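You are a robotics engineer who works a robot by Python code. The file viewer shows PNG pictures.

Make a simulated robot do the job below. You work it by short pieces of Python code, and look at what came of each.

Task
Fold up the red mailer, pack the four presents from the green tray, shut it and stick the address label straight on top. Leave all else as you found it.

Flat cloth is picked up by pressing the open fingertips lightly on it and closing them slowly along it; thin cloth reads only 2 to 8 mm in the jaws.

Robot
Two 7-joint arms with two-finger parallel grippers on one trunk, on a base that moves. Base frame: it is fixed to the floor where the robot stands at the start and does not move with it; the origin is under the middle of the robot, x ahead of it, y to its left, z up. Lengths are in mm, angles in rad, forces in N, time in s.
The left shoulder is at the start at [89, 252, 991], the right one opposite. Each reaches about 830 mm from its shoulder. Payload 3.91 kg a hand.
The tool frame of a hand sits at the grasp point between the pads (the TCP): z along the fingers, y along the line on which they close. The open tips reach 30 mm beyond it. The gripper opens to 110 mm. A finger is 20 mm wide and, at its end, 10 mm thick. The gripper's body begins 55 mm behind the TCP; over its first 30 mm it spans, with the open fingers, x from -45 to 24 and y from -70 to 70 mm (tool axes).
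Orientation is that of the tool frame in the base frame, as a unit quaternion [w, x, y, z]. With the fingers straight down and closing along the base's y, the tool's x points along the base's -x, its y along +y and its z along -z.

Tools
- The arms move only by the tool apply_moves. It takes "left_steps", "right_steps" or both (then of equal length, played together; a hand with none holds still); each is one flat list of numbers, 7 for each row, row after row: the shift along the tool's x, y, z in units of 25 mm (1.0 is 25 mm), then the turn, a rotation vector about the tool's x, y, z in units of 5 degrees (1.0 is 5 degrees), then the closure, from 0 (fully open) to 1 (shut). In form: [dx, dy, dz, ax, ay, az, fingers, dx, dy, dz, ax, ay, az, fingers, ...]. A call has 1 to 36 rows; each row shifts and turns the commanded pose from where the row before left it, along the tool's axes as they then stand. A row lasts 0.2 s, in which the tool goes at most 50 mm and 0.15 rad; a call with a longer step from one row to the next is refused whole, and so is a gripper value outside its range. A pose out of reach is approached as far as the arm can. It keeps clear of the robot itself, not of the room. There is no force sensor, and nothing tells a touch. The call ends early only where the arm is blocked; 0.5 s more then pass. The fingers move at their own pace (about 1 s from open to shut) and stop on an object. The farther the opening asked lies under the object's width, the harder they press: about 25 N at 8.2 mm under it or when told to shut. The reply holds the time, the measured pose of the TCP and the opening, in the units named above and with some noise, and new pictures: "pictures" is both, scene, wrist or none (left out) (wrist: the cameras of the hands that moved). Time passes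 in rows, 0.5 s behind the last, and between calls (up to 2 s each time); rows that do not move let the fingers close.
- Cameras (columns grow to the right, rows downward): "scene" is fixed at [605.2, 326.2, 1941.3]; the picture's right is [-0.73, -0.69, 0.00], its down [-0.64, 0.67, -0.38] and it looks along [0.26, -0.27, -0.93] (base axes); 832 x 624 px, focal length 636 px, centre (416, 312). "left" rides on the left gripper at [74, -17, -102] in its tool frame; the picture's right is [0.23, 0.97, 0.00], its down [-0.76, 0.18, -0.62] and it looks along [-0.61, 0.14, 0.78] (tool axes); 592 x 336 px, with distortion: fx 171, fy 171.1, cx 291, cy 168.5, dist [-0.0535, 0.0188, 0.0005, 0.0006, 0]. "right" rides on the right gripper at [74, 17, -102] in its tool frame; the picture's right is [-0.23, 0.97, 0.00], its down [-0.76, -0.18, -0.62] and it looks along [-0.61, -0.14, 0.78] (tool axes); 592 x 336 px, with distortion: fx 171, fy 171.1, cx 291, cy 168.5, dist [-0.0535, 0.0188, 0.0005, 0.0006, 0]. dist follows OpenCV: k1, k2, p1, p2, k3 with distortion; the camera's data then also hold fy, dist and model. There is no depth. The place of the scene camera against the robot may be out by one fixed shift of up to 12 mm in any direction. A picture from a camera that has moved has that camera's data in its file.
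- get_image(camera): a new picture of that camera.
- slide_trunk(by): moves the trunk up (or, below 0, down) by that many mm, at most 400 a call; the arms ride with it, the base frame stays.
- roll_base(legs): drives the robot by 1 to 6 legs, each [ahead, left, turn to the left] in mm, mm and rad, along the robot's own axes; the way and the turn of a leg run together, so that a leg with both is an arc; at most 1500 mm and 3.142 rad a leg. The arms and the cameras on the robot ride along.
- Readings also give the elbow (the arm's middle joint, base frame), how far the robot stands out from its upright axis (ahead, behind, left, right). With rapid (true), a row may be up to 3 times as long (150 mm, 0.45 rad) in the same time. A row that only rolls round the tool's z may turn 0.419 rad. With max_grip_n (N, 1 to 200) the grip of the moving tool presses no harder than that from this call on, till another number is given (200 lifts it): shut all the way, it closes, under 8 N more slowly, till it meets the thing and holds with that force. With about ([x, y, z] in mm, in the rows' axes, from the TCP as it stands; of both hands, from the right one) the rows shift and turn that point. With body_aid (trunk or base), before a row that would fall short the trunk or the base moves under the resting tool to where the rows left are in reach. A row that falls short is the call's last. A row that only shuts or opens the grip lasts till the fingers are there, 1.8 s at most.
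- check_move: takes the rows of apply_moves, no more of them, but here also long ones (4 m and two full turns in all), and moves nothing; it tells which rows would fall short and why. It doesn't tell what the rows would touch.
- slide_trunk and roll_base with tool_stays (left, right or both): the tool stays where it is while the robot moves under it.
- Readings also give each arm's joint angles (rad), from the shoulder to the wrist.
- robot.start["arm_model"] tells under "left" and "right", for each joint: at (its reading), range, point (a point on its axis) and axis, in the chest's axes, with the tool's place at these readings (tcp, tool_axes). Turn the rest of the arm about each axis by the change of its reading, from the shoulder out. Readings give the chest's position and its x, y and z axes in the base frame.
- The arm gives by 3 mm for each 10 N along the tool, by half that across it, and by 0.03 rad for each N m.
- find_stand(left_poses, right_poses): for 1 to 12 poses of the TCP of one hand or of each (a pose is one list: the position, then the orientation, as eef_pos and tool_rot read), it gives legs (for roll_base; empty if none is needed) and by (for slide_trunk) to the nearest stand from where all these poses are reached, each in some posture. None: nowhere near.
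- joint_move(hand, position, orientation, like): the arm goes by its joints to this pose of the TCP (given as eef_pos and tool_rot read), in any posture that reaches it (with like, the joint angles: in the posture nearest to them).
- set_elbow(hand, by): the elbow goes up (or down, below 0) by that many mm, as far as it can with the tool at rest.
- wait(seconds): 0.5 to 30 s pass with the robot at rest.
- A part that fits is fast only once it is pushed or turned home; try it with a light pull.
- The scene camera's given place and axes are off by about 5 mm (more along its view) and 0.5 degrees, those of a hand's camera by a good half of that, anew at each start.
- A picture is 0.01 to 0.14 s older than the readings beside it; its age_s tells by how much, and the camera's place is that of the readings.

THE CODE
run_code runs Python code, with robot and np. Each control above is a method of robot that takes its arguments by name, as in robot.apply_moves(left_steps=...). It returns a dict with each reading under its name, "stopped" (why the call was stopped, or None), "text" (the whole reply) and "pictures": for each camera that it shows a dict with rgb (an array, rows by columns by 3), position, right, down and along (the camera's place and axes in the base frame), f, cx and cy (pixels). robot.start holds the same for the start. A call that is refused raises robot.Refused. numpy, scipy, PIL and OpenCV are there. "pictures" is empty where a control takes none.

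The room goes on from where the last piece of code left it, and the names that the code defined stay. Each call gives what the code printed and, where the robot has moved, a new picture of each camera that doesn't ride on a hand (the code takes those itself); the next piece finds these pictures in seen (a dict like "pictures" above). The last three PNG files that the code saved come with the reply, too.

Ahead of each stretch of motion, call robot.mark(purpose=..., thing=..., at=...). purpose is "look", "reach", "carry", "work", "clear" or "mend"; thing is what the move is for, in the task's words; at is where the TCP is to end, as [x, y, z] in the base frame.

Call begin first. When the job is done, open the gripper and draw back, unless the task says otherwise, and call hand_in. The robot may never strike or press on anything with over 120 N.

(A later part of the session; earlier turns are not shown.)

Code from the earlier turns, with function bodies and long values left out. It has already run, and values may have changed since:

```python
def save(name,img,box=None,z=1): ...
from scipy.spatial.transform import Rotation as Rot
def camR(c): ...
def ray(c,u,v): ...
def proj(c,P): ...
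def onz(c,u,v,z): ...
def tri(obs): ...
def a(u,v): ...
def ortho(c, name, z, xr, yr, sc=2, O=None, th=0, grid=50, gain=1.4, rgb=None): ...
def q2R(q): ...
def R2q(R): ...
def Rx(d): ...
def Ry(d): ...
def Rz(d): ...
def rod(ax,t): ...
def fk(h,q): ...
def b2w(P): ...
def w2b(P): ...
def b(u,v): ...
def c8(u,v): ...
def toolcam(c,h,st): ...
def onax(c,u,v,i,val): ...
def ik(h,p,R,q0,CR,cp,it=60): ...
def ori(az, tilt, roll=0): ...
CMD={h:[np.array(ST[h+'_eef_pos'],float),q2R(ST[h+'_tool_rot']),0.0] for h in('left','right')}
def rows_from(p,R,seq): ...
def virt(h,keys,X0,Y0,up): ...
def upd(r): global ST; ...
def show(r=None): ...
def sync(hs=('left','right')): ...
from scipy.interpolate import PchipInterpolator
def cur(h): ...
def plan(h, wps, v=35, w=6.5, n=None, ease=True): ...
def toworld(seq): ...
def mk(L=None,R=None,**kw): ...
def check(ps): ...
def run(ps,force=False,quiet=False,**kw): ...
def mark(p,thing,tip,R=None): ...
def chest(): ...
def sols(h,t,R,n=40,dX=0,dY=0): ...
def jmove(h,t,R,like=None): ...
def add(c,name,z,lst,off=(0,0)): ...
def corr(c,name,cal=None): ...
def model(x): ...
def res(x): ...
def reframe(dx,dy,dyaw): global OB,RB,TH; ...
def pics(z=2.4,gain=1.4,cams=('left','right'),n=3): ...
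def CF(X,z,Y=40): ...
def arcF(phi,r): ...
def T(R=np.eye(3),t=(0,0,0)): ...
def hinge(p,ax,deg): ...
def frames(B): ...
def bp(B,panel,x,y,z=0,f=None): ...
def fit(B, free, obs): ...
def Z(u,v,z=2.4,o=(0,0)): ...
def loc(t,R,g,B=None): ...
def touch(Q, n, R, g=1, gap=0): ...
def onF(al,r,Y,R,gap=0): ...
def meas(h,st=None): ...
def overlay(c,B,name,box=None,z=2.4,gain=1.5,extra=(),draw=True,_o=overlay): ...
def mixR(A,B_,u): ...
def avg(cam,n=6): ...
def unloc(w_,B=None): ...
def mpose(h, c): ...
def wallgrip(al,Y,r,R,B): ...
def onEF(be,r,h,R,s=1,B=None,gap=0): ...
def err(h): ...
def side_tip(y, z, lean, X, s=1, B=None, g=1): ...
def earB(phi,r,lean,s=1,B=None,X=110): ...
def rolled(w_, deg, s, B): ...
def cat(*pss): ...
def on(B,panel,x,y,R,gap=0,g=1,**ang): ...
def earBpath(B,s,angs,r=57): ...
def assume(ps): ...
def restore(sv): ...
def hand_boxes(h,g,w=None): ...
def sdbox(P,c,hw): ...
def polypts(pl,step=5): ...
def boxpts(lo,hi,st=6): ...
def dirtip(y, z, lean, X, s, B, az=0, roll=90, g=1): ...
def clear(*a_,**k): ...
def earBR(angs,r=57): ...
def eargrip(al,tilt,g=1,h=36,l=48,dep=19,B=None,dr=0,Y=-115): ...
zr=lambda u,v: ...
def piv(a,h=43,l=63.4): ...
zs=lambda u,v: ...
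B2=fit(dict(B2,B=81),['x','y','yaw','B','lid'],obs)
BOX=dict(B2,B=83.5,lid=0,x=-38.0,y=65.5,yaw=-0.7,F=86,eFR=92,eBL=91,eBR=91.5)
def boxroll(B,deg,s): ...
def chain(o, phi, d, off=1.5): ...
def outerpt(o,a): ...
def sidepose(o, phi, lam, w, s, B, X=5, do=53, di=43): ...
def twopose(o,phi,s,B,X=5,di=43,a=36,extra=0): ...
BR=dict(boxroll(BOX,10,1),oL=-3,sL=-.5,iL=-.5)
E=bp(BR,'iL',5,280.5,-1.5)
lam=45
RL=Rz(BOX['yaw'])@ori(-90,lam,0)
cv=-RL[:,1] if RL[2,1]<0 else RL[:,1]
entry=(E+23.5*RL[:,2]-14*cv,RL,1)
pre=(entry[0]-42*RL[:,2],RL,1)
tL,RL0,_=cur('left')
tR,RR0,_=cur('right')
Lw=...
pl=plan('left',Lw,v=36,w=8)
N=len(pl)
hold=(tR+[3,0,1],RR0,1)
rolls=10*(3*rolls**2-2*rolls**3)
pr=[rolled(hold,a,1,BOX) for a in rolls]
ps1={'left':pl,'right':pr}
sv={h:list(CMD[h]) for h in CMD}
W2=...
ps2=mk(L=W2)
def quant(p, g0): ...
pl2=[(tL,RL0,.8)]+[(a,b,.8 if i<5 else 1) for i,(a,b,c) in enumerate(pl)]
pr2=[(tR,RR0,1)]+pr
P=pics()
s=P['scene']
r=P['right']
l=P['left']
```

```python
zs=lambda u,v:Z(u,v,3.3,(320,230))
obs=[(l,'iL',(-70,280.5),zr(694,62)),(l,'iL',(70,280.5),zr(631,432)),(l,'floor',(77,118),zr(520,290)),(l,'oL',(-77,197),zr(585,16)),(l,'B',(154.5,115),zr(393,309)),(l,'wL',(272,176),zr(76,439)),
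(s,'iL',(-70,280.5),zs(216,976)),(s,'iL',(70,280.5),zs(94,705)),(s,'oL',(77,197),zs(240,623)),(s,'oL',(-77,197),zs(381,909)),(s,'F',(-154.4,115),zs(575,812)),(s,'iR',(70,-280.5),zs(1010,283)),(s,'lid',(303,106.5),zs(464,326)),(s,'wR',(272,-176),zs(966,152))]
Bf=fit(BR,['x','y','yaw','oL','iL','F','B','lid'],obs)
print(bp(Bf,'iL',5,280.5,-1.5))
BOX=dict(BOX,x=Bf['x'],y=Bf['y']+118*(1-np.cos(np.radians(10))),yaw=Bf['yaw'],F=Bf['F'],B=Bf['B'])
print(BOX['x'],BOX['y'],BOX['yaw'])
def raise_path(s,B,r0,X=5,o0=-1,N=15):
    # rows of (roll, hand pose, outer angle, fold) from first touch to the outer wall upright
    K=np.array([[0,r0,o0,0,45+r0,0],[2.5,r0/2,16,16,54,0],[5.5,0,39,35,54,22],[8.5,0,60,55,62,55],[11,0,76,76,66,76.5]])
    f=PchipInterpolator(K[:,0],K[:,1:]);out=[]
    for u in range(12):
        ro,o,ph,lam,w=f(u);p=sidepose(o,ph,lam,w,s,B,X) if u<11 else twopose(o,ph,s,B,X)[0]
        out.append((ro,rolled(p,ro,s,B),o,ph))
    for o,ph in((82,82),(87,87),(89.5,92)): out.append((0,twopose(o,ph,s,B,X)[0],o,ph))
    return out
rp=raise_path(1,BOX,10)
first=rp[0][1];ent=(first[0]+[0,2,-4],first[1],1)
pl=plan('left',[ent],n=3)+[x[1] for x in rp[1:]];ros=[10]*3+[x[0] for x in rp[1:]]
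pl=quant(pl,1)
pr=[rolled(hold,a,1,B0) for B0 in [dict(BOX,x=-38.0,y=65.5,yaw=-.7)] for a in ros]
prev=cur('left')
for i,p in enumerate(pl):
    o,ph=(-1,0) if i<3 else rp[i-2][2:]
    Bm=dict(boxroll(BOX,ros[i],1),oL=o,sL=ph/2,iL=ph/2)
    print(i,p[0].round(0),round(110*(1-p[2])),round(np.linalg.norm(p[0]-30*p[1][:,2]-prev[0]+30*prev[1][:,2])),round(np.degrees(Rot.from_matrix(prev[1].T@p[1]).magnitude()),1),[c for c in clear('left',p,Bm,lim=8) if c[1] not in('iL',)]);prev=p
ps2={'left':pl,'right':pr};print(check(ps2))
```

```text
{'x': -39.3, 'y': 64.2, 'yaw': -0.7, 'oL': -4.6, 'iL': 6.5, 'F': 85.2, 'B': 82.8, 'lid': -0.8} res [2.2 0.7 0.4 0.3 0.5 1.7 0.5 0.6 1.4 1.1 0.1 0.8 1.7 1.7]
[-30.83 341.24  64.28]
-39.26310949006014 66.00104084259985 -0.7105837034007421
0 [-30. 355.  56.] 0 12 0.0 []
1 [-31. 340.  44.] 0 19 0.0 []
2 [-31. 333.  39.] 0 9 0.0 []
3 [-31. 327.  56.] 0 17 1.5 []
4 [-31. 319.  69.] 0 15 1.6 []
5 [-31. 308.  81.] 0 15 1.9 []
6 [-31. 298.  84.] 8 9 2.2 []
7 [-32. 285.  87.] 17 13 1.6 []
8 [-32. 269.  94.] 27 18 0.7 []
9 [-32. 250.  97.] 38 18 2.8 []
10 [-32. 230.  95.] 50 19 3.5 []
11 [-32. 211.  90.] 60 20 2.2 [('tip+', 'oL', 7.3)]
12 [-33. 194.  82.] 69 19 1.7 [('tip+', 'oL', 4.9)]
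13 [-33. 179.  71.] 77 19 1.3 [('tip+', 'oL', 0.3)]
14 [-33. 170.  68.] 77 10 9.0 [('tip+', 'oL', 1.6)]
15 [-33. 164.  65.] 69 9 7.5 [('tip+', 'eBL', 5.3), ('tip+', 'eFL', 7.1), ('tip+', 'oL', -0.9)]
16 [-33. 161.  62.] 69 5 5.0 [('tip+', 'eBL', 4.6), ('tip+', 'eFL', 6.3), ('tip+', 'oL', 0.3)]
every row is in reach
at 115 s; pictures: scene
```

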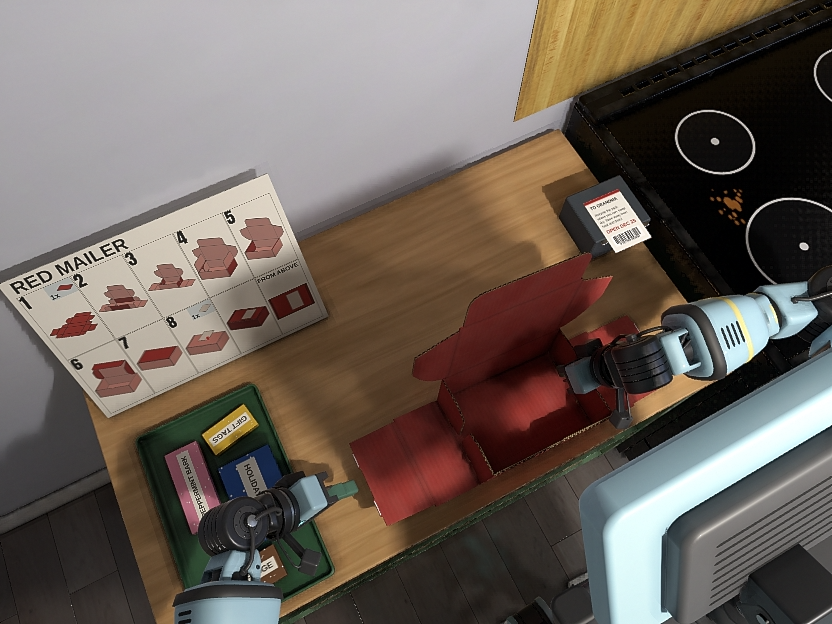

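```python
tail=[twopose(o,ph,1,BOX)[0] for o,ph in((80,80),(84,84),(87,88),(89,92))]
pl=quant(pl[:14]+tail,1);pr=pr+[pr[-1]]
mark('work','fold up the left side wall of the red mailer',pl[-1][0],pl[-1][1])
run({'left':pl,'right':pr})
P=pics();s=P['scene'];r=P['right'];l=P['left']
Bm=dict(BOX,oL=89,sL=46,iL=46)
overlay(l,Bm,'a.png',gain=1.6);overlay(r,Bm,'b.png',gain=1.4)
overlay(s,Bm,'c.png',box=(320,230,700,530),z=3.3,gain=1.4)
```

```text
left tip [-32.9 161.7  63. ] err [0.1 0.2 0.9] rot [-0.7 -0.1  0.2] open 68.9 q [2.229, 0.988, -1.812, 2.009, -0.988, 0.798, -2.423] elb [-220.  557.  263.]
right tip [ -7.8 -50.3  10.2] err [-0.5 -1.   3.2] rot [-0.  -0.3 -0.1] open 2.5 q [2.061, 0.552, -1.623, 2.098, 1.134, -1.524, 1.573] elb [-123. -358.  230.]
t 118.9 stopped None
at 119 s; pictures: scene, a.png, b.png, c.png
```

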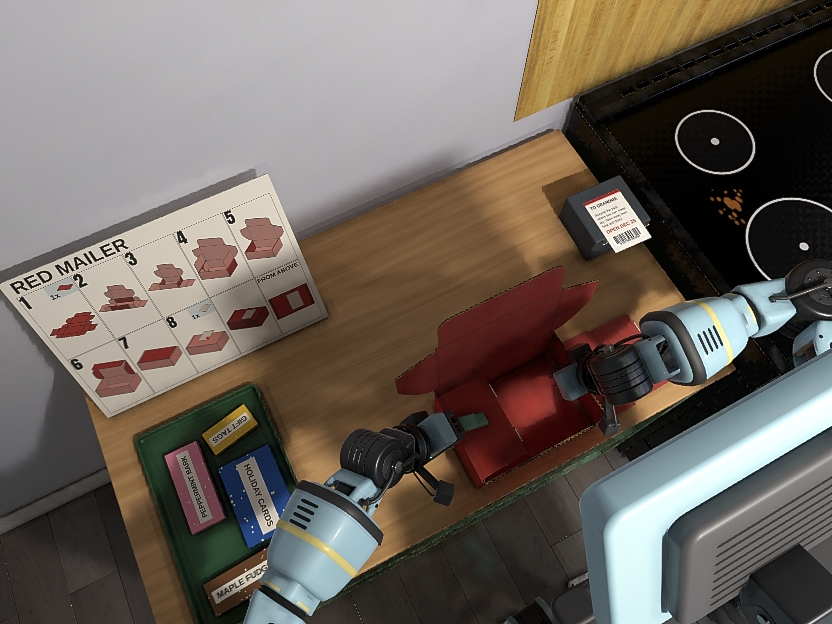

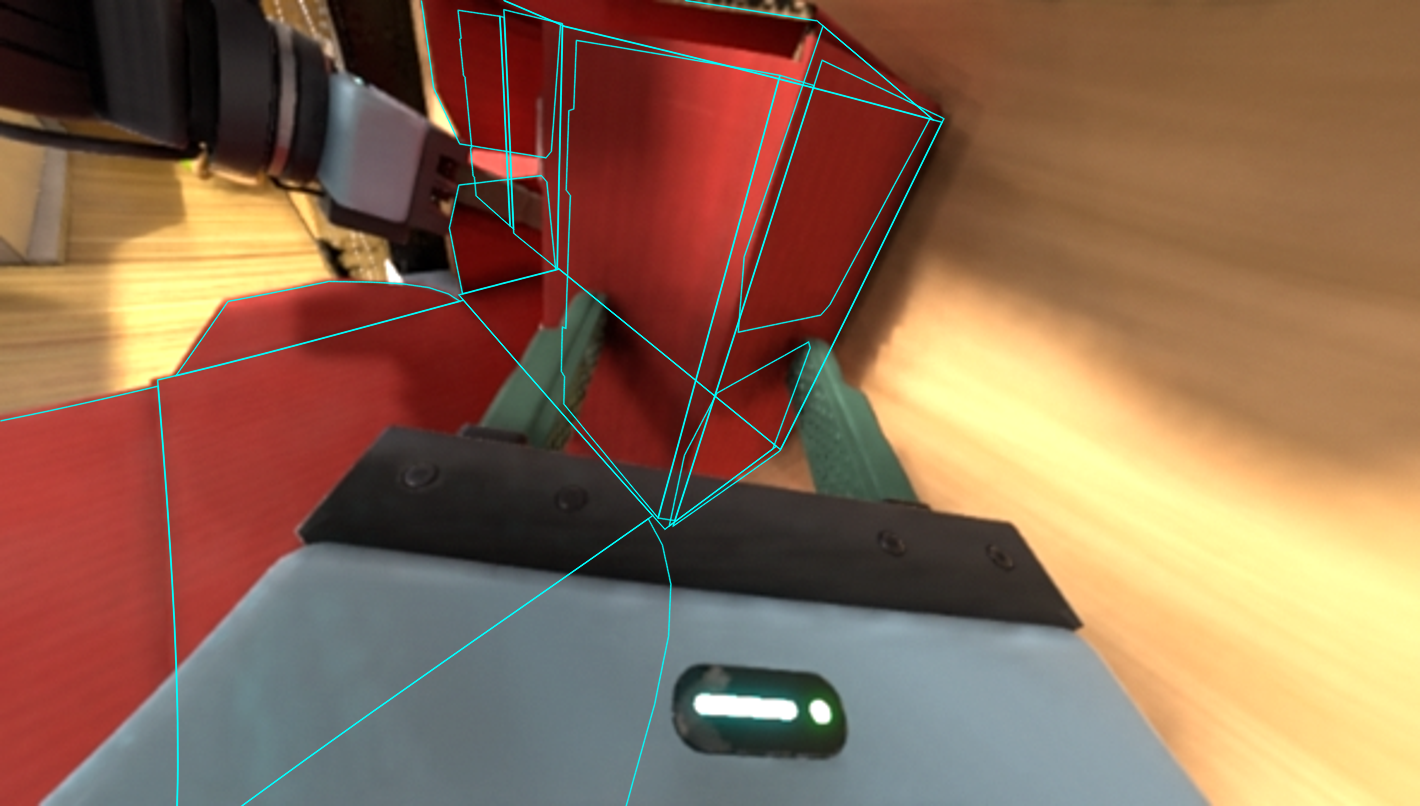

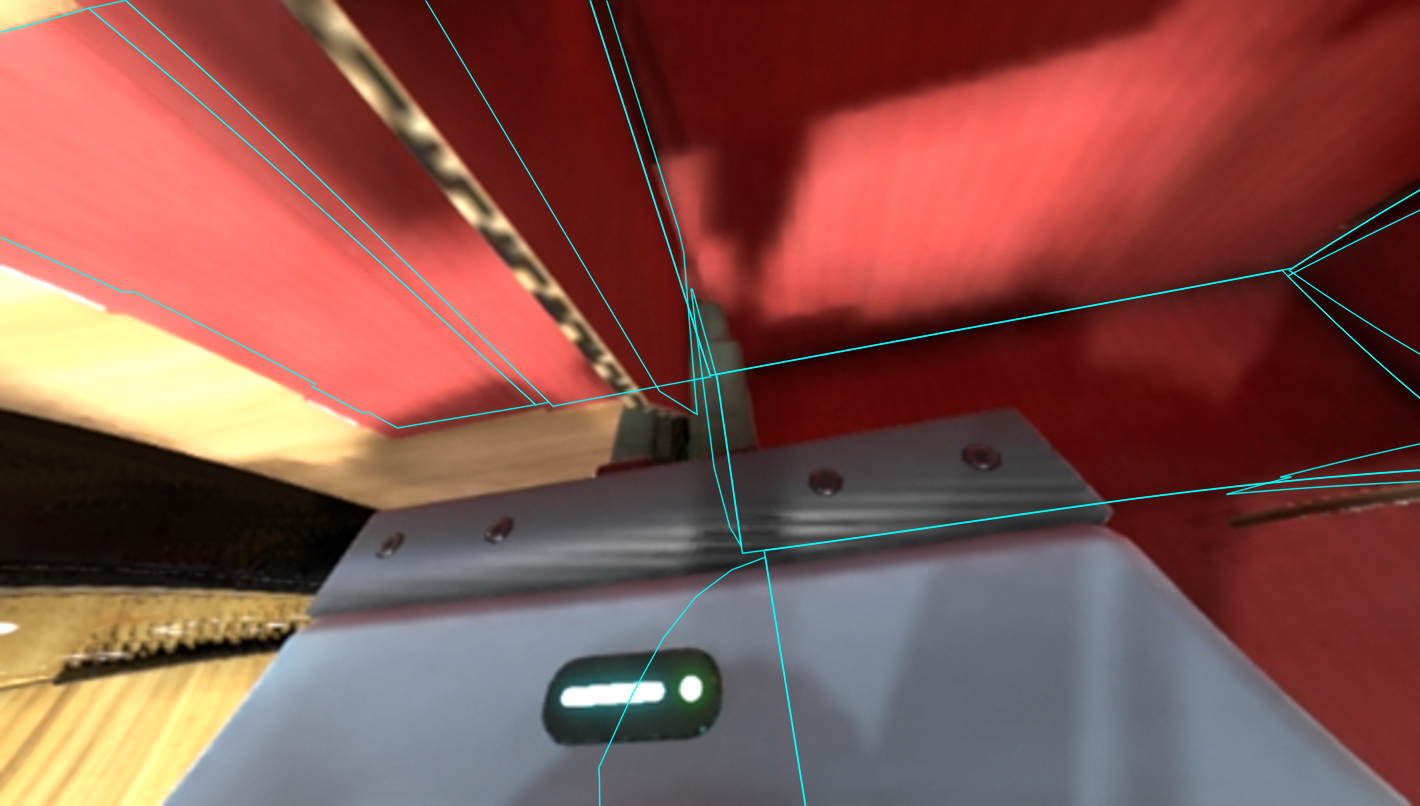

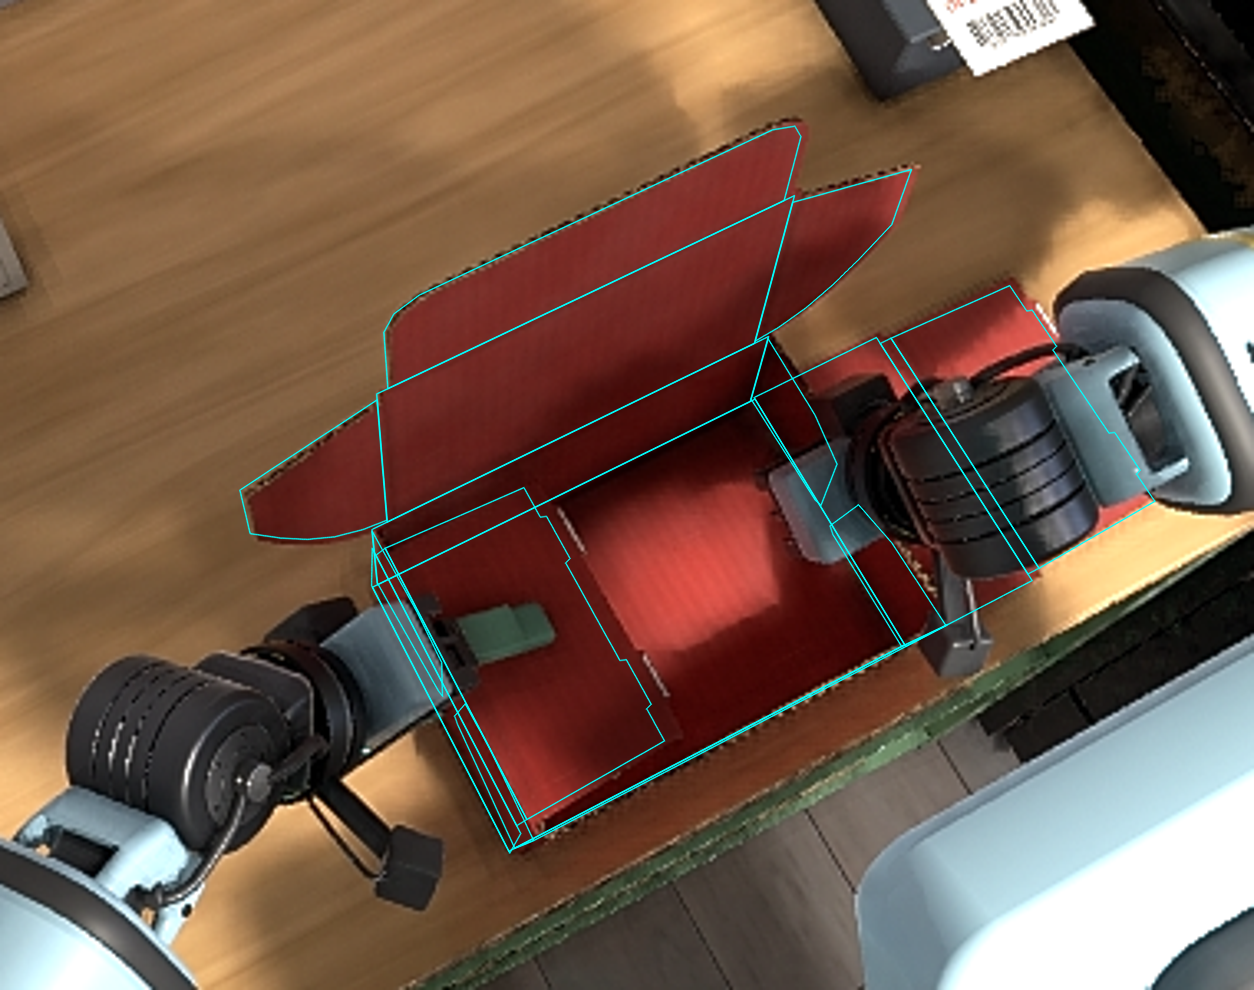

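```python
overlay(l,Bm,'a.png',box=(200,0,420,150),z=6,gain=2.2,draw=False)
overlay(s,Bm,'b.png',box=(420,360,560,500),z=7,gain=2.4,draw=False)
overlay(r,Bm,'c.png',box=(470,40,592,260),z=5,gain=3,draw=False)
```

```text
at 119 s; pictures: a.png, b.png, c.png
```

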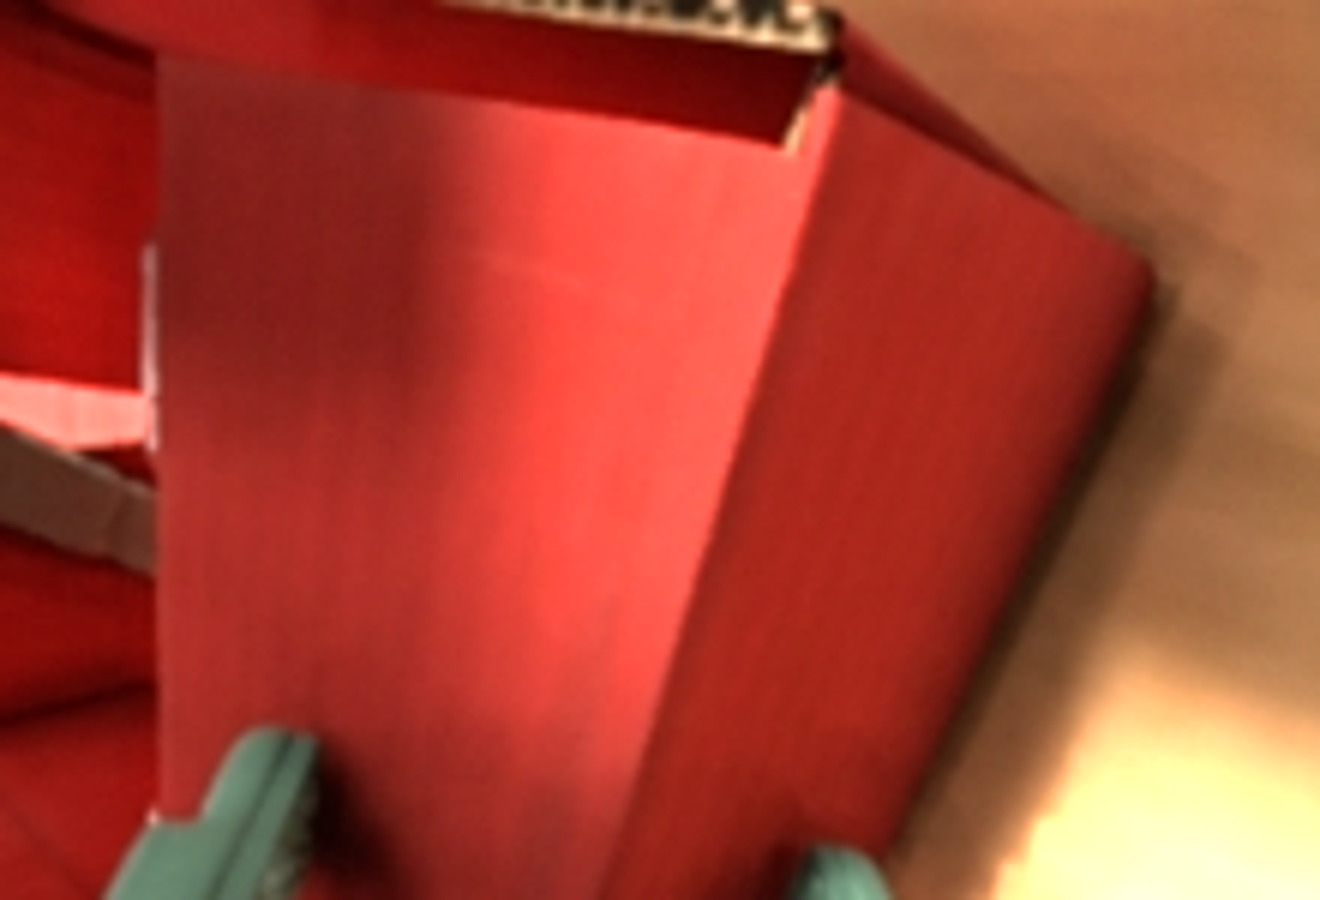

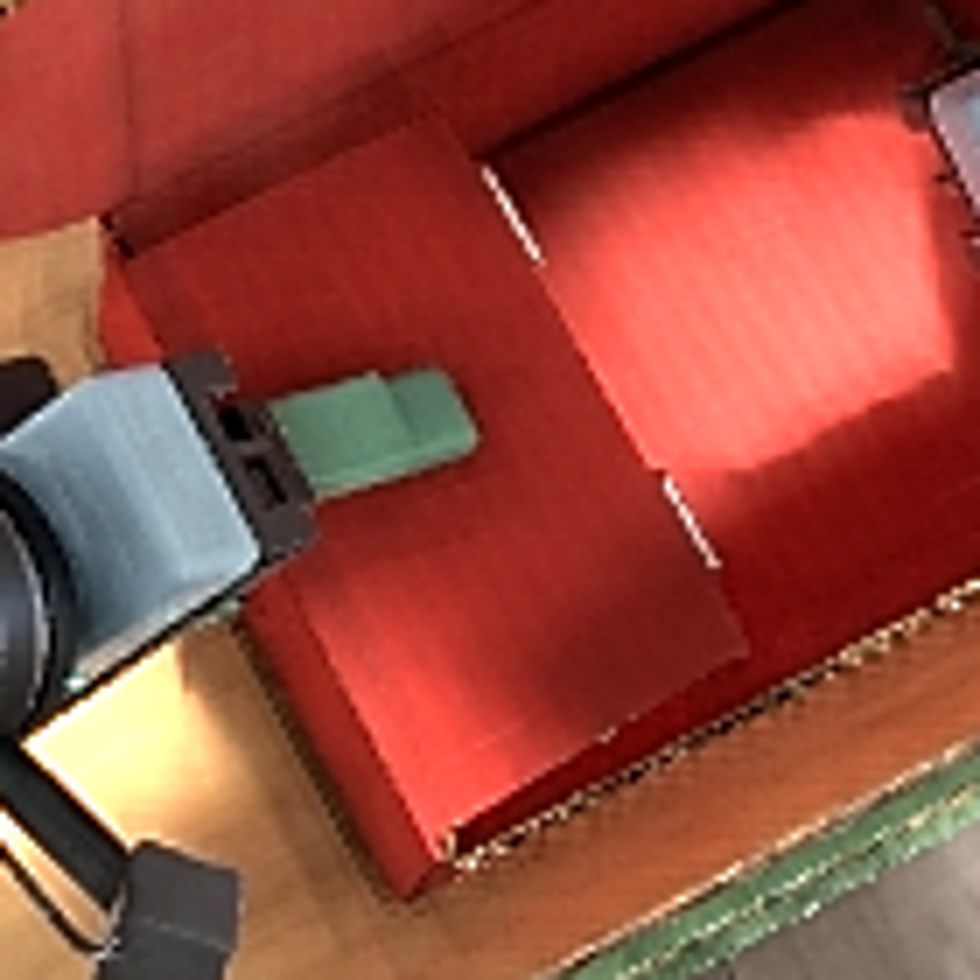

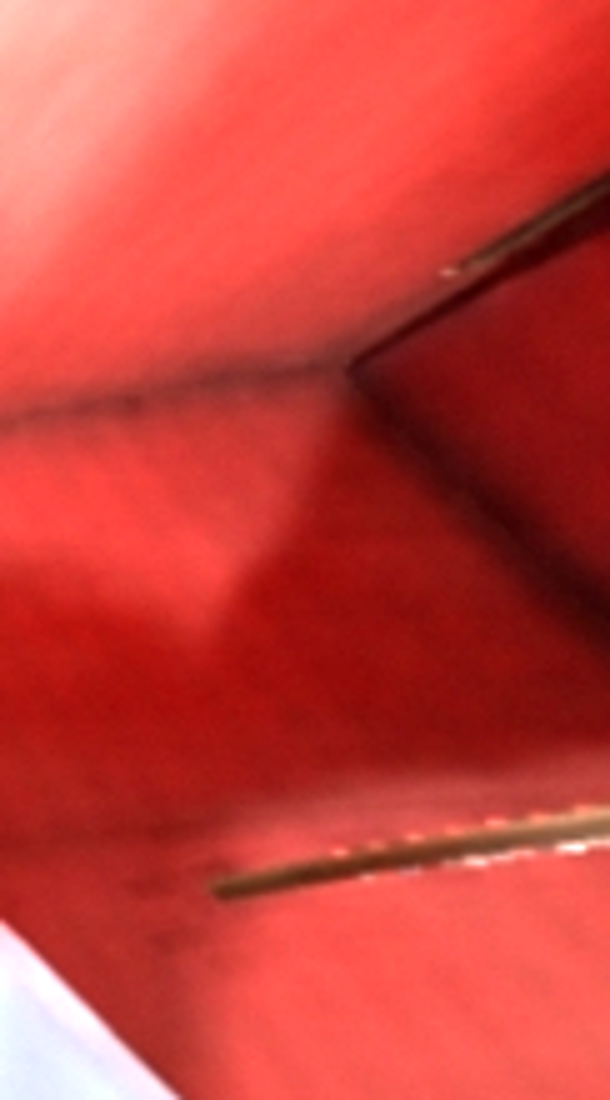

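```python
zl=lambda u,v:Z(u,v,6,(200,0));zs=lambda u,v:Z(u,v,7,(420,360));z3=lambda u,v:Z(u,v,5,(470,40))
obs=[(l,'iL',(-70,280.5,-1.5),zl(157,60)),(l,'iL',(-73,204,-1.5),zl(785,148)),(l,'oL',(-77,197,-1.5),zl(838,88)),(l,'oL',(-77,118,-1.5),zl(1155,265)),(l,'F',(-154.4,115),zl(835,25)),
(s,'iL',(-70,280.5,-1.5),zs(748,655)),(s,'iL',(70,280.5,-1.5),zs(440,113)),(s,'oL',(-77,197,-1.5),zs(438,858)),(s,'oL',(-77,118,-1.5),zs(408,900)),(s,'oL',(77,197,-1.5),zs(113,245)),(r,'iL',(70,280.5),z3(208,888)),(r,'floor',(74.5,113.5,1.5),z3(350,368))]
Bf=fit(Bm,['x','y','yaw','oL','sL','iL','F'],obs)
overlay(l,Bf,'a.png',box=(200,0,420,220),z=4.5,gain=2.2)
t,R,_=meas('left')+(0,);w=68.9
for sg in(1,-1): print(unloc((t+sg*w/2*R[:,1],R,0),Bf)[0].round(1))
Bl=dict(Bf,x=0,y=0,yaw=0)
print(bp(Bl,'oL',0,197),bp(Bl,'sL',0,204),bp(Bl,'iL',0,280.5))
```

```text
{'x': -41.3, 'y': 64.9, 'yaw': -0.2, 'oL': 92.7, 'sL': 126.5, 'iL': -49.7, 'F': 86.4} res [1.4 5.5 4.1 2.8 0.8 0.9 0.7 0.8 3.2 1.7 3.9 3.5]
[  8.2 120.9  38.4]
[ 7.9 72.7 87.7]
[  0.   114.27  80.51] [  0.   108.84  76.09] [ 0.   33.62 90.03]
at 119 s; pictures: a.png
```

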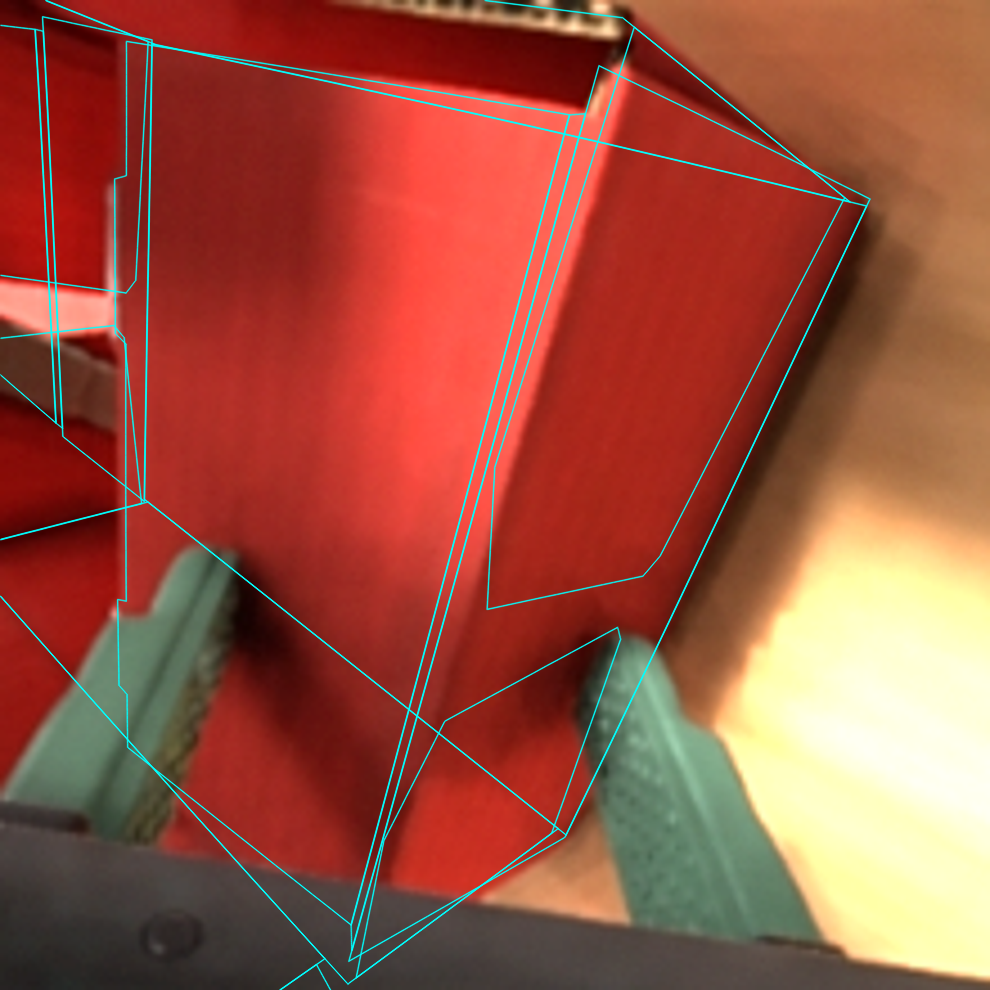

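```python
BOX=dict(BOX,x=-40.5,y=65.2,yaw=-0.4,F=86.4)
def rollpose(phi,d,s,B,X=6,o=90):
    u=lambda a:np.array([np.cos(np.radians(a)),np.sin(np.radians(a))]);sa=min(phi,90)
    C=np.array([118,1.6])+79*u(o)+7*u(o+sa)+d*u(o+phi)+1.5*u(o+phi-90);A=outerpt(o,79-d)
    v=C-A;w=np.linalg.norm(v);lam=np.degrees(np.arctan2(v[1],-v[0]));t=(A+C)/2
    return loc([X,s*t[0],t[1]],ori(-90*s,lam,0),1-w/110,B),lam,w
rows=[]
for phi,d in((90,40),(100,42),(111,44),(122,47),(133,50),(143,53),(152,56),(160,58),(167,59),(174,59),(180,59)):
    p,lam,w=rollpose(phi,d,1,BOX);rows.append(p)
    print(phi,p[0].round(1),round(lam,1),round(w,1),[c for c in clear('left',p,dict(BOX,oL=90,sL=min(phi,90),iL=max(0,phi-90)),lim=6) if c[0][:3] not in('tip','fin')])
rows[-1]=(rows[-1][0],rows[-1][1],1);rows.append(rows[-1])
rows=quant(rows,cur('left')[2])
mark('work','roll the left inner wall of the red mailer into its slots',rows[-1][0],rows[-1][1])
run({'left':rows})
P=pics();s=P['scene'];r=P['right'];l=P['left']
Bm=dict(BOX,oL=90,sL=90,iL=90)
overlay(l,Bm,'a.png',gain=1.8,draw=False);overlay(r,Bm,'b.png',box=(470,40,592,260),z=5,gain=3,draw=False)
overlay(s,Bm,'c.png',box=(320,230,700,530),z=3.3,gain=1.4)
```

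```text
90 [-33.8 160.4  61.4] 40.6 63.8 []
100 [-33.8 159.6  56.7] 35.8 61.8 []
111 [-33.8 159.6  51.4] 30.6 58.2 []
122 [-33.8 160.1  45.3] 25.4 54.4 []
133 [-33.8 161.6  39.1] 20.2 49.1 []
143 [-33.8 163.9  33.4] 15.6 43.2 []
152 [-33.8 166.6  28.2] 11.4 36.8 []
160 [-33.8 169.8  24.6] 7.7 30.0 []
167 [-33.7 173.   22.5] 4.6 23.3 []
174 [-33.7 176.6  21.8] 1.7 16.2 []
180 [-33.7 179.7  21.6] -0.0 10.0 []
left tip [-32.7 179.3  25.7] err [ 0.8 -0.3  4.1] rot [-0.2 -0.4  0.3] open 9.0 q [2.541, 0.539, -2.086, 1.957, -1.312, 1.183, -1.88] elb [-148.  447.  356.]
right tip [ -5.7 -50.2   9.1] err [ 1.3 -0.8  1.9] rot [-0.3 -1.   0. ] open 2.4 q [2.065, 0.553, -1.618, 2.105, 1.124, -1.531, 1.574] elb [-120. -356.  226.]
t 121.9 stopped None
at 122 s; pictures: scene, a.png, b.png, c.png
```

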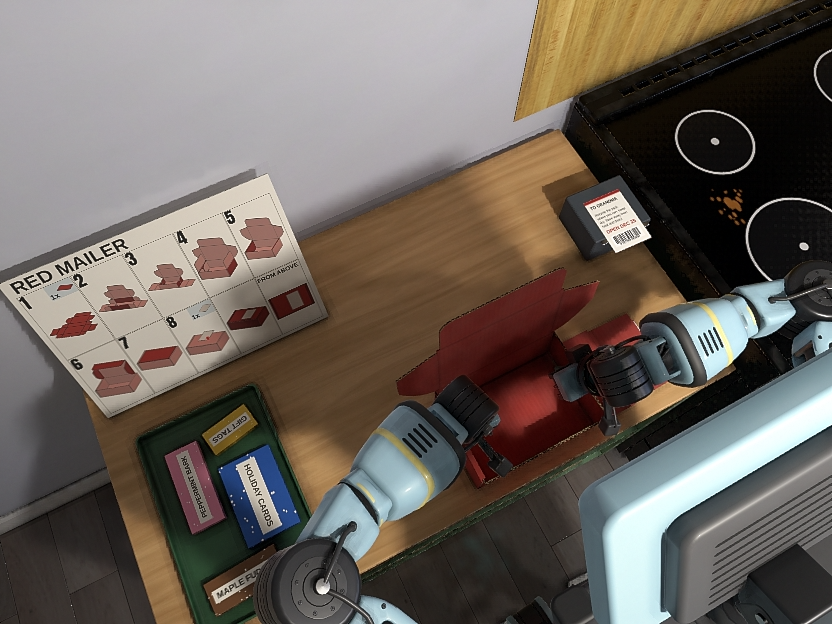

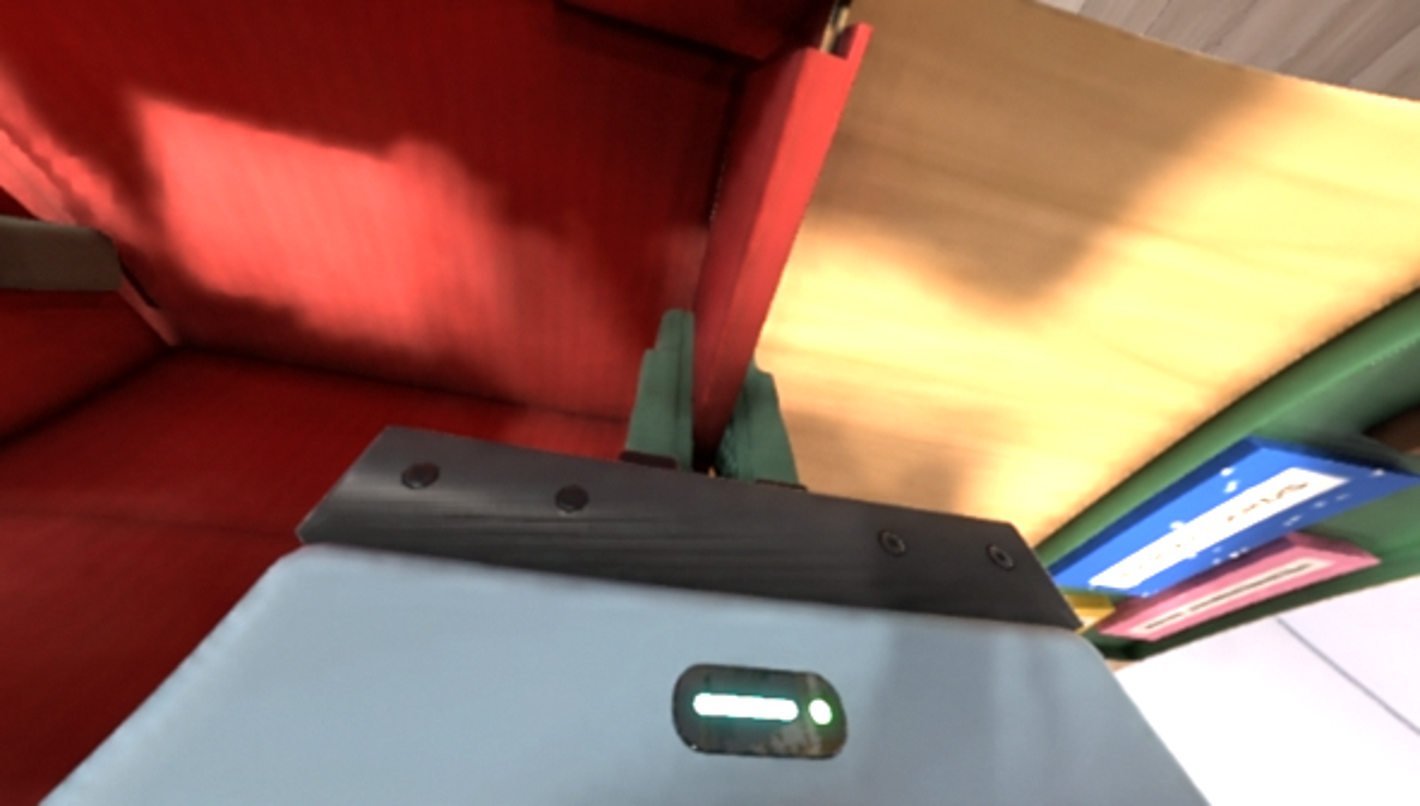

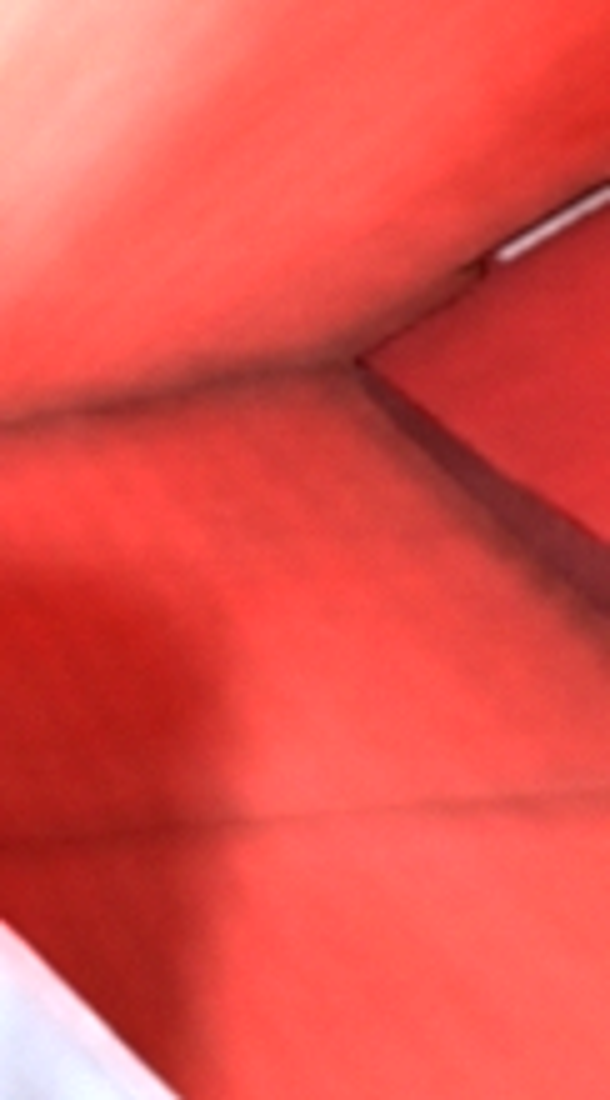

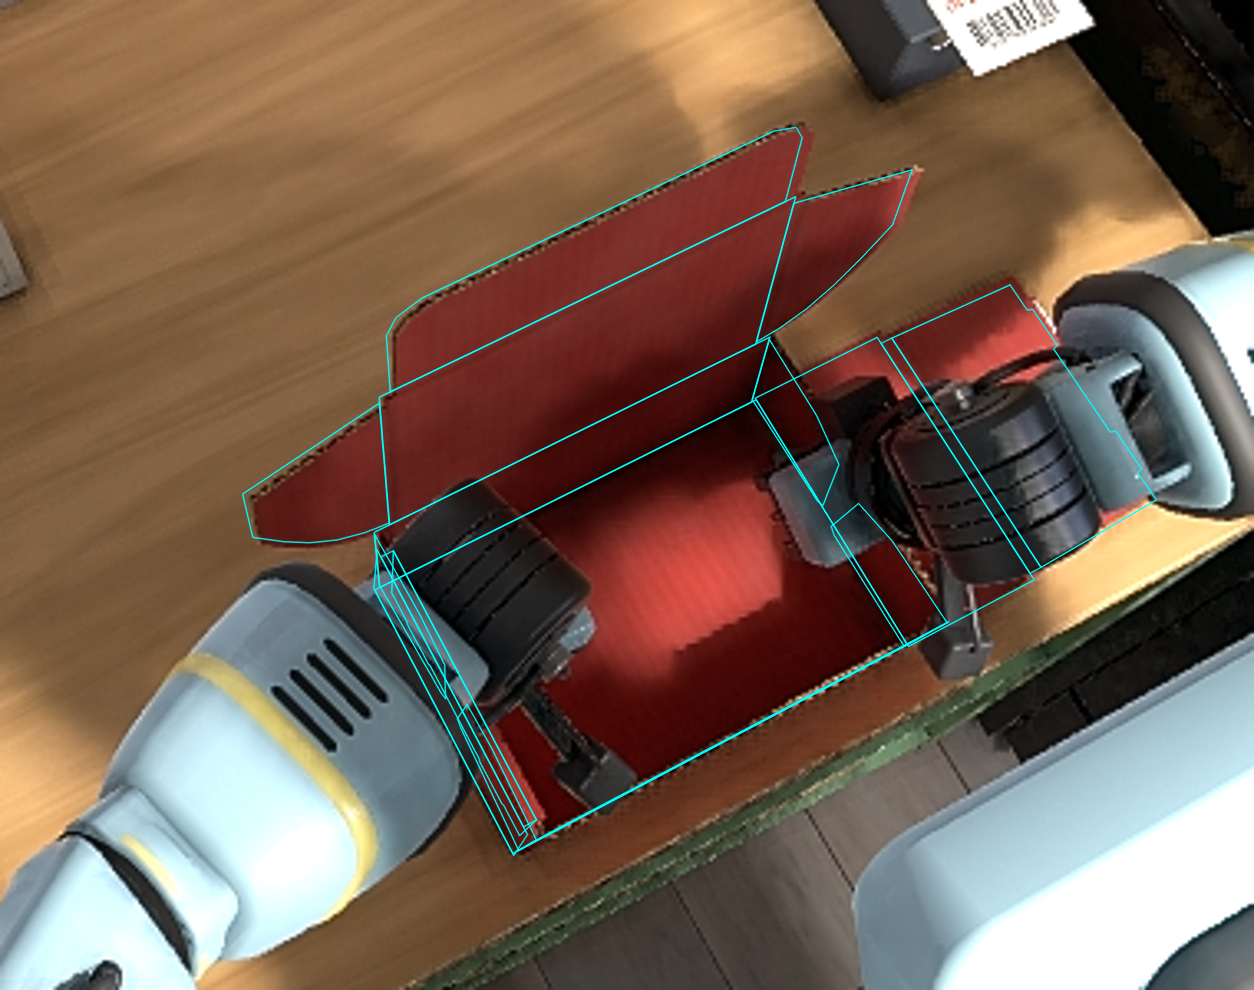

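```python
tL,RL0,_=cur('left')
mark('work','press the left inner wall tabs home',tL+[0,0,-5],RL0)
run({'left':[(tL+[0,0,-3],RL0,1),(tL+[0,0,-5],RL0,1)]})
P=pics(n=2);rA=P['right']
run({'left':[(tL+[0,0,3],RL0,1),(tL+[0,0,3],RL0,1-28/110)]})
P=pics();s=P['scene'];r=P['right'];l=P['left']
overlay(l,Bm,'a.png',gain=2,draw=False)
A=np.hstack([np.clip(c['rgb'][50:150,510:592]*3.,0,255).astype(np.uint8) for c in(rA,r)]);save('b.png',A,z=8)
overlay(s,Bm,'c.png',box=(420,380,560,500),z=7,gain=2.2,draw=False)
```

```text
left tip [-32.8 179.1  25.5] err [ 0.7 -0.4  8.9] rot [-0.1 -0.5  0.3] open 8.9 q [2.539, 0.538, -2.086, 1.958, -1.316, 1.183, -1.876] elb [-147.  446.  354.]
right tip [ -5.6 -50.2   8.7] err [ 1.4 -0.9  1.5] rot [-0.2 -1.2  0. ] open 2.4 q [2.065, 0.553, -1.62, 2.105, 1.121, -1.529, 1.574] elb [-120. -356.  226.]
t 122.5 stopped None
left tip [-34.6 180.   25.3] err [-0.8  0.5  0.7] rot [-0.2  0.1  0.6] open 27.8 q [2.536, 0.541, -2.082, 1.957, -1.309, 1.185, -1.88] elb [-148.  446.  352.]
right tip [ -6.1 -48.4   9.6] err [1.2 0.8 2.5] rot [ 0.  -0.4  0.5] open 2.4 q [2.065, 0.553, -1.613, 2.1, 1.14, -1.527, 1.56] elb [-120. -356.  226.]
t 123.2 stopped None
at 123 s; pictures: scene, a.png, b.png, c.png
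```

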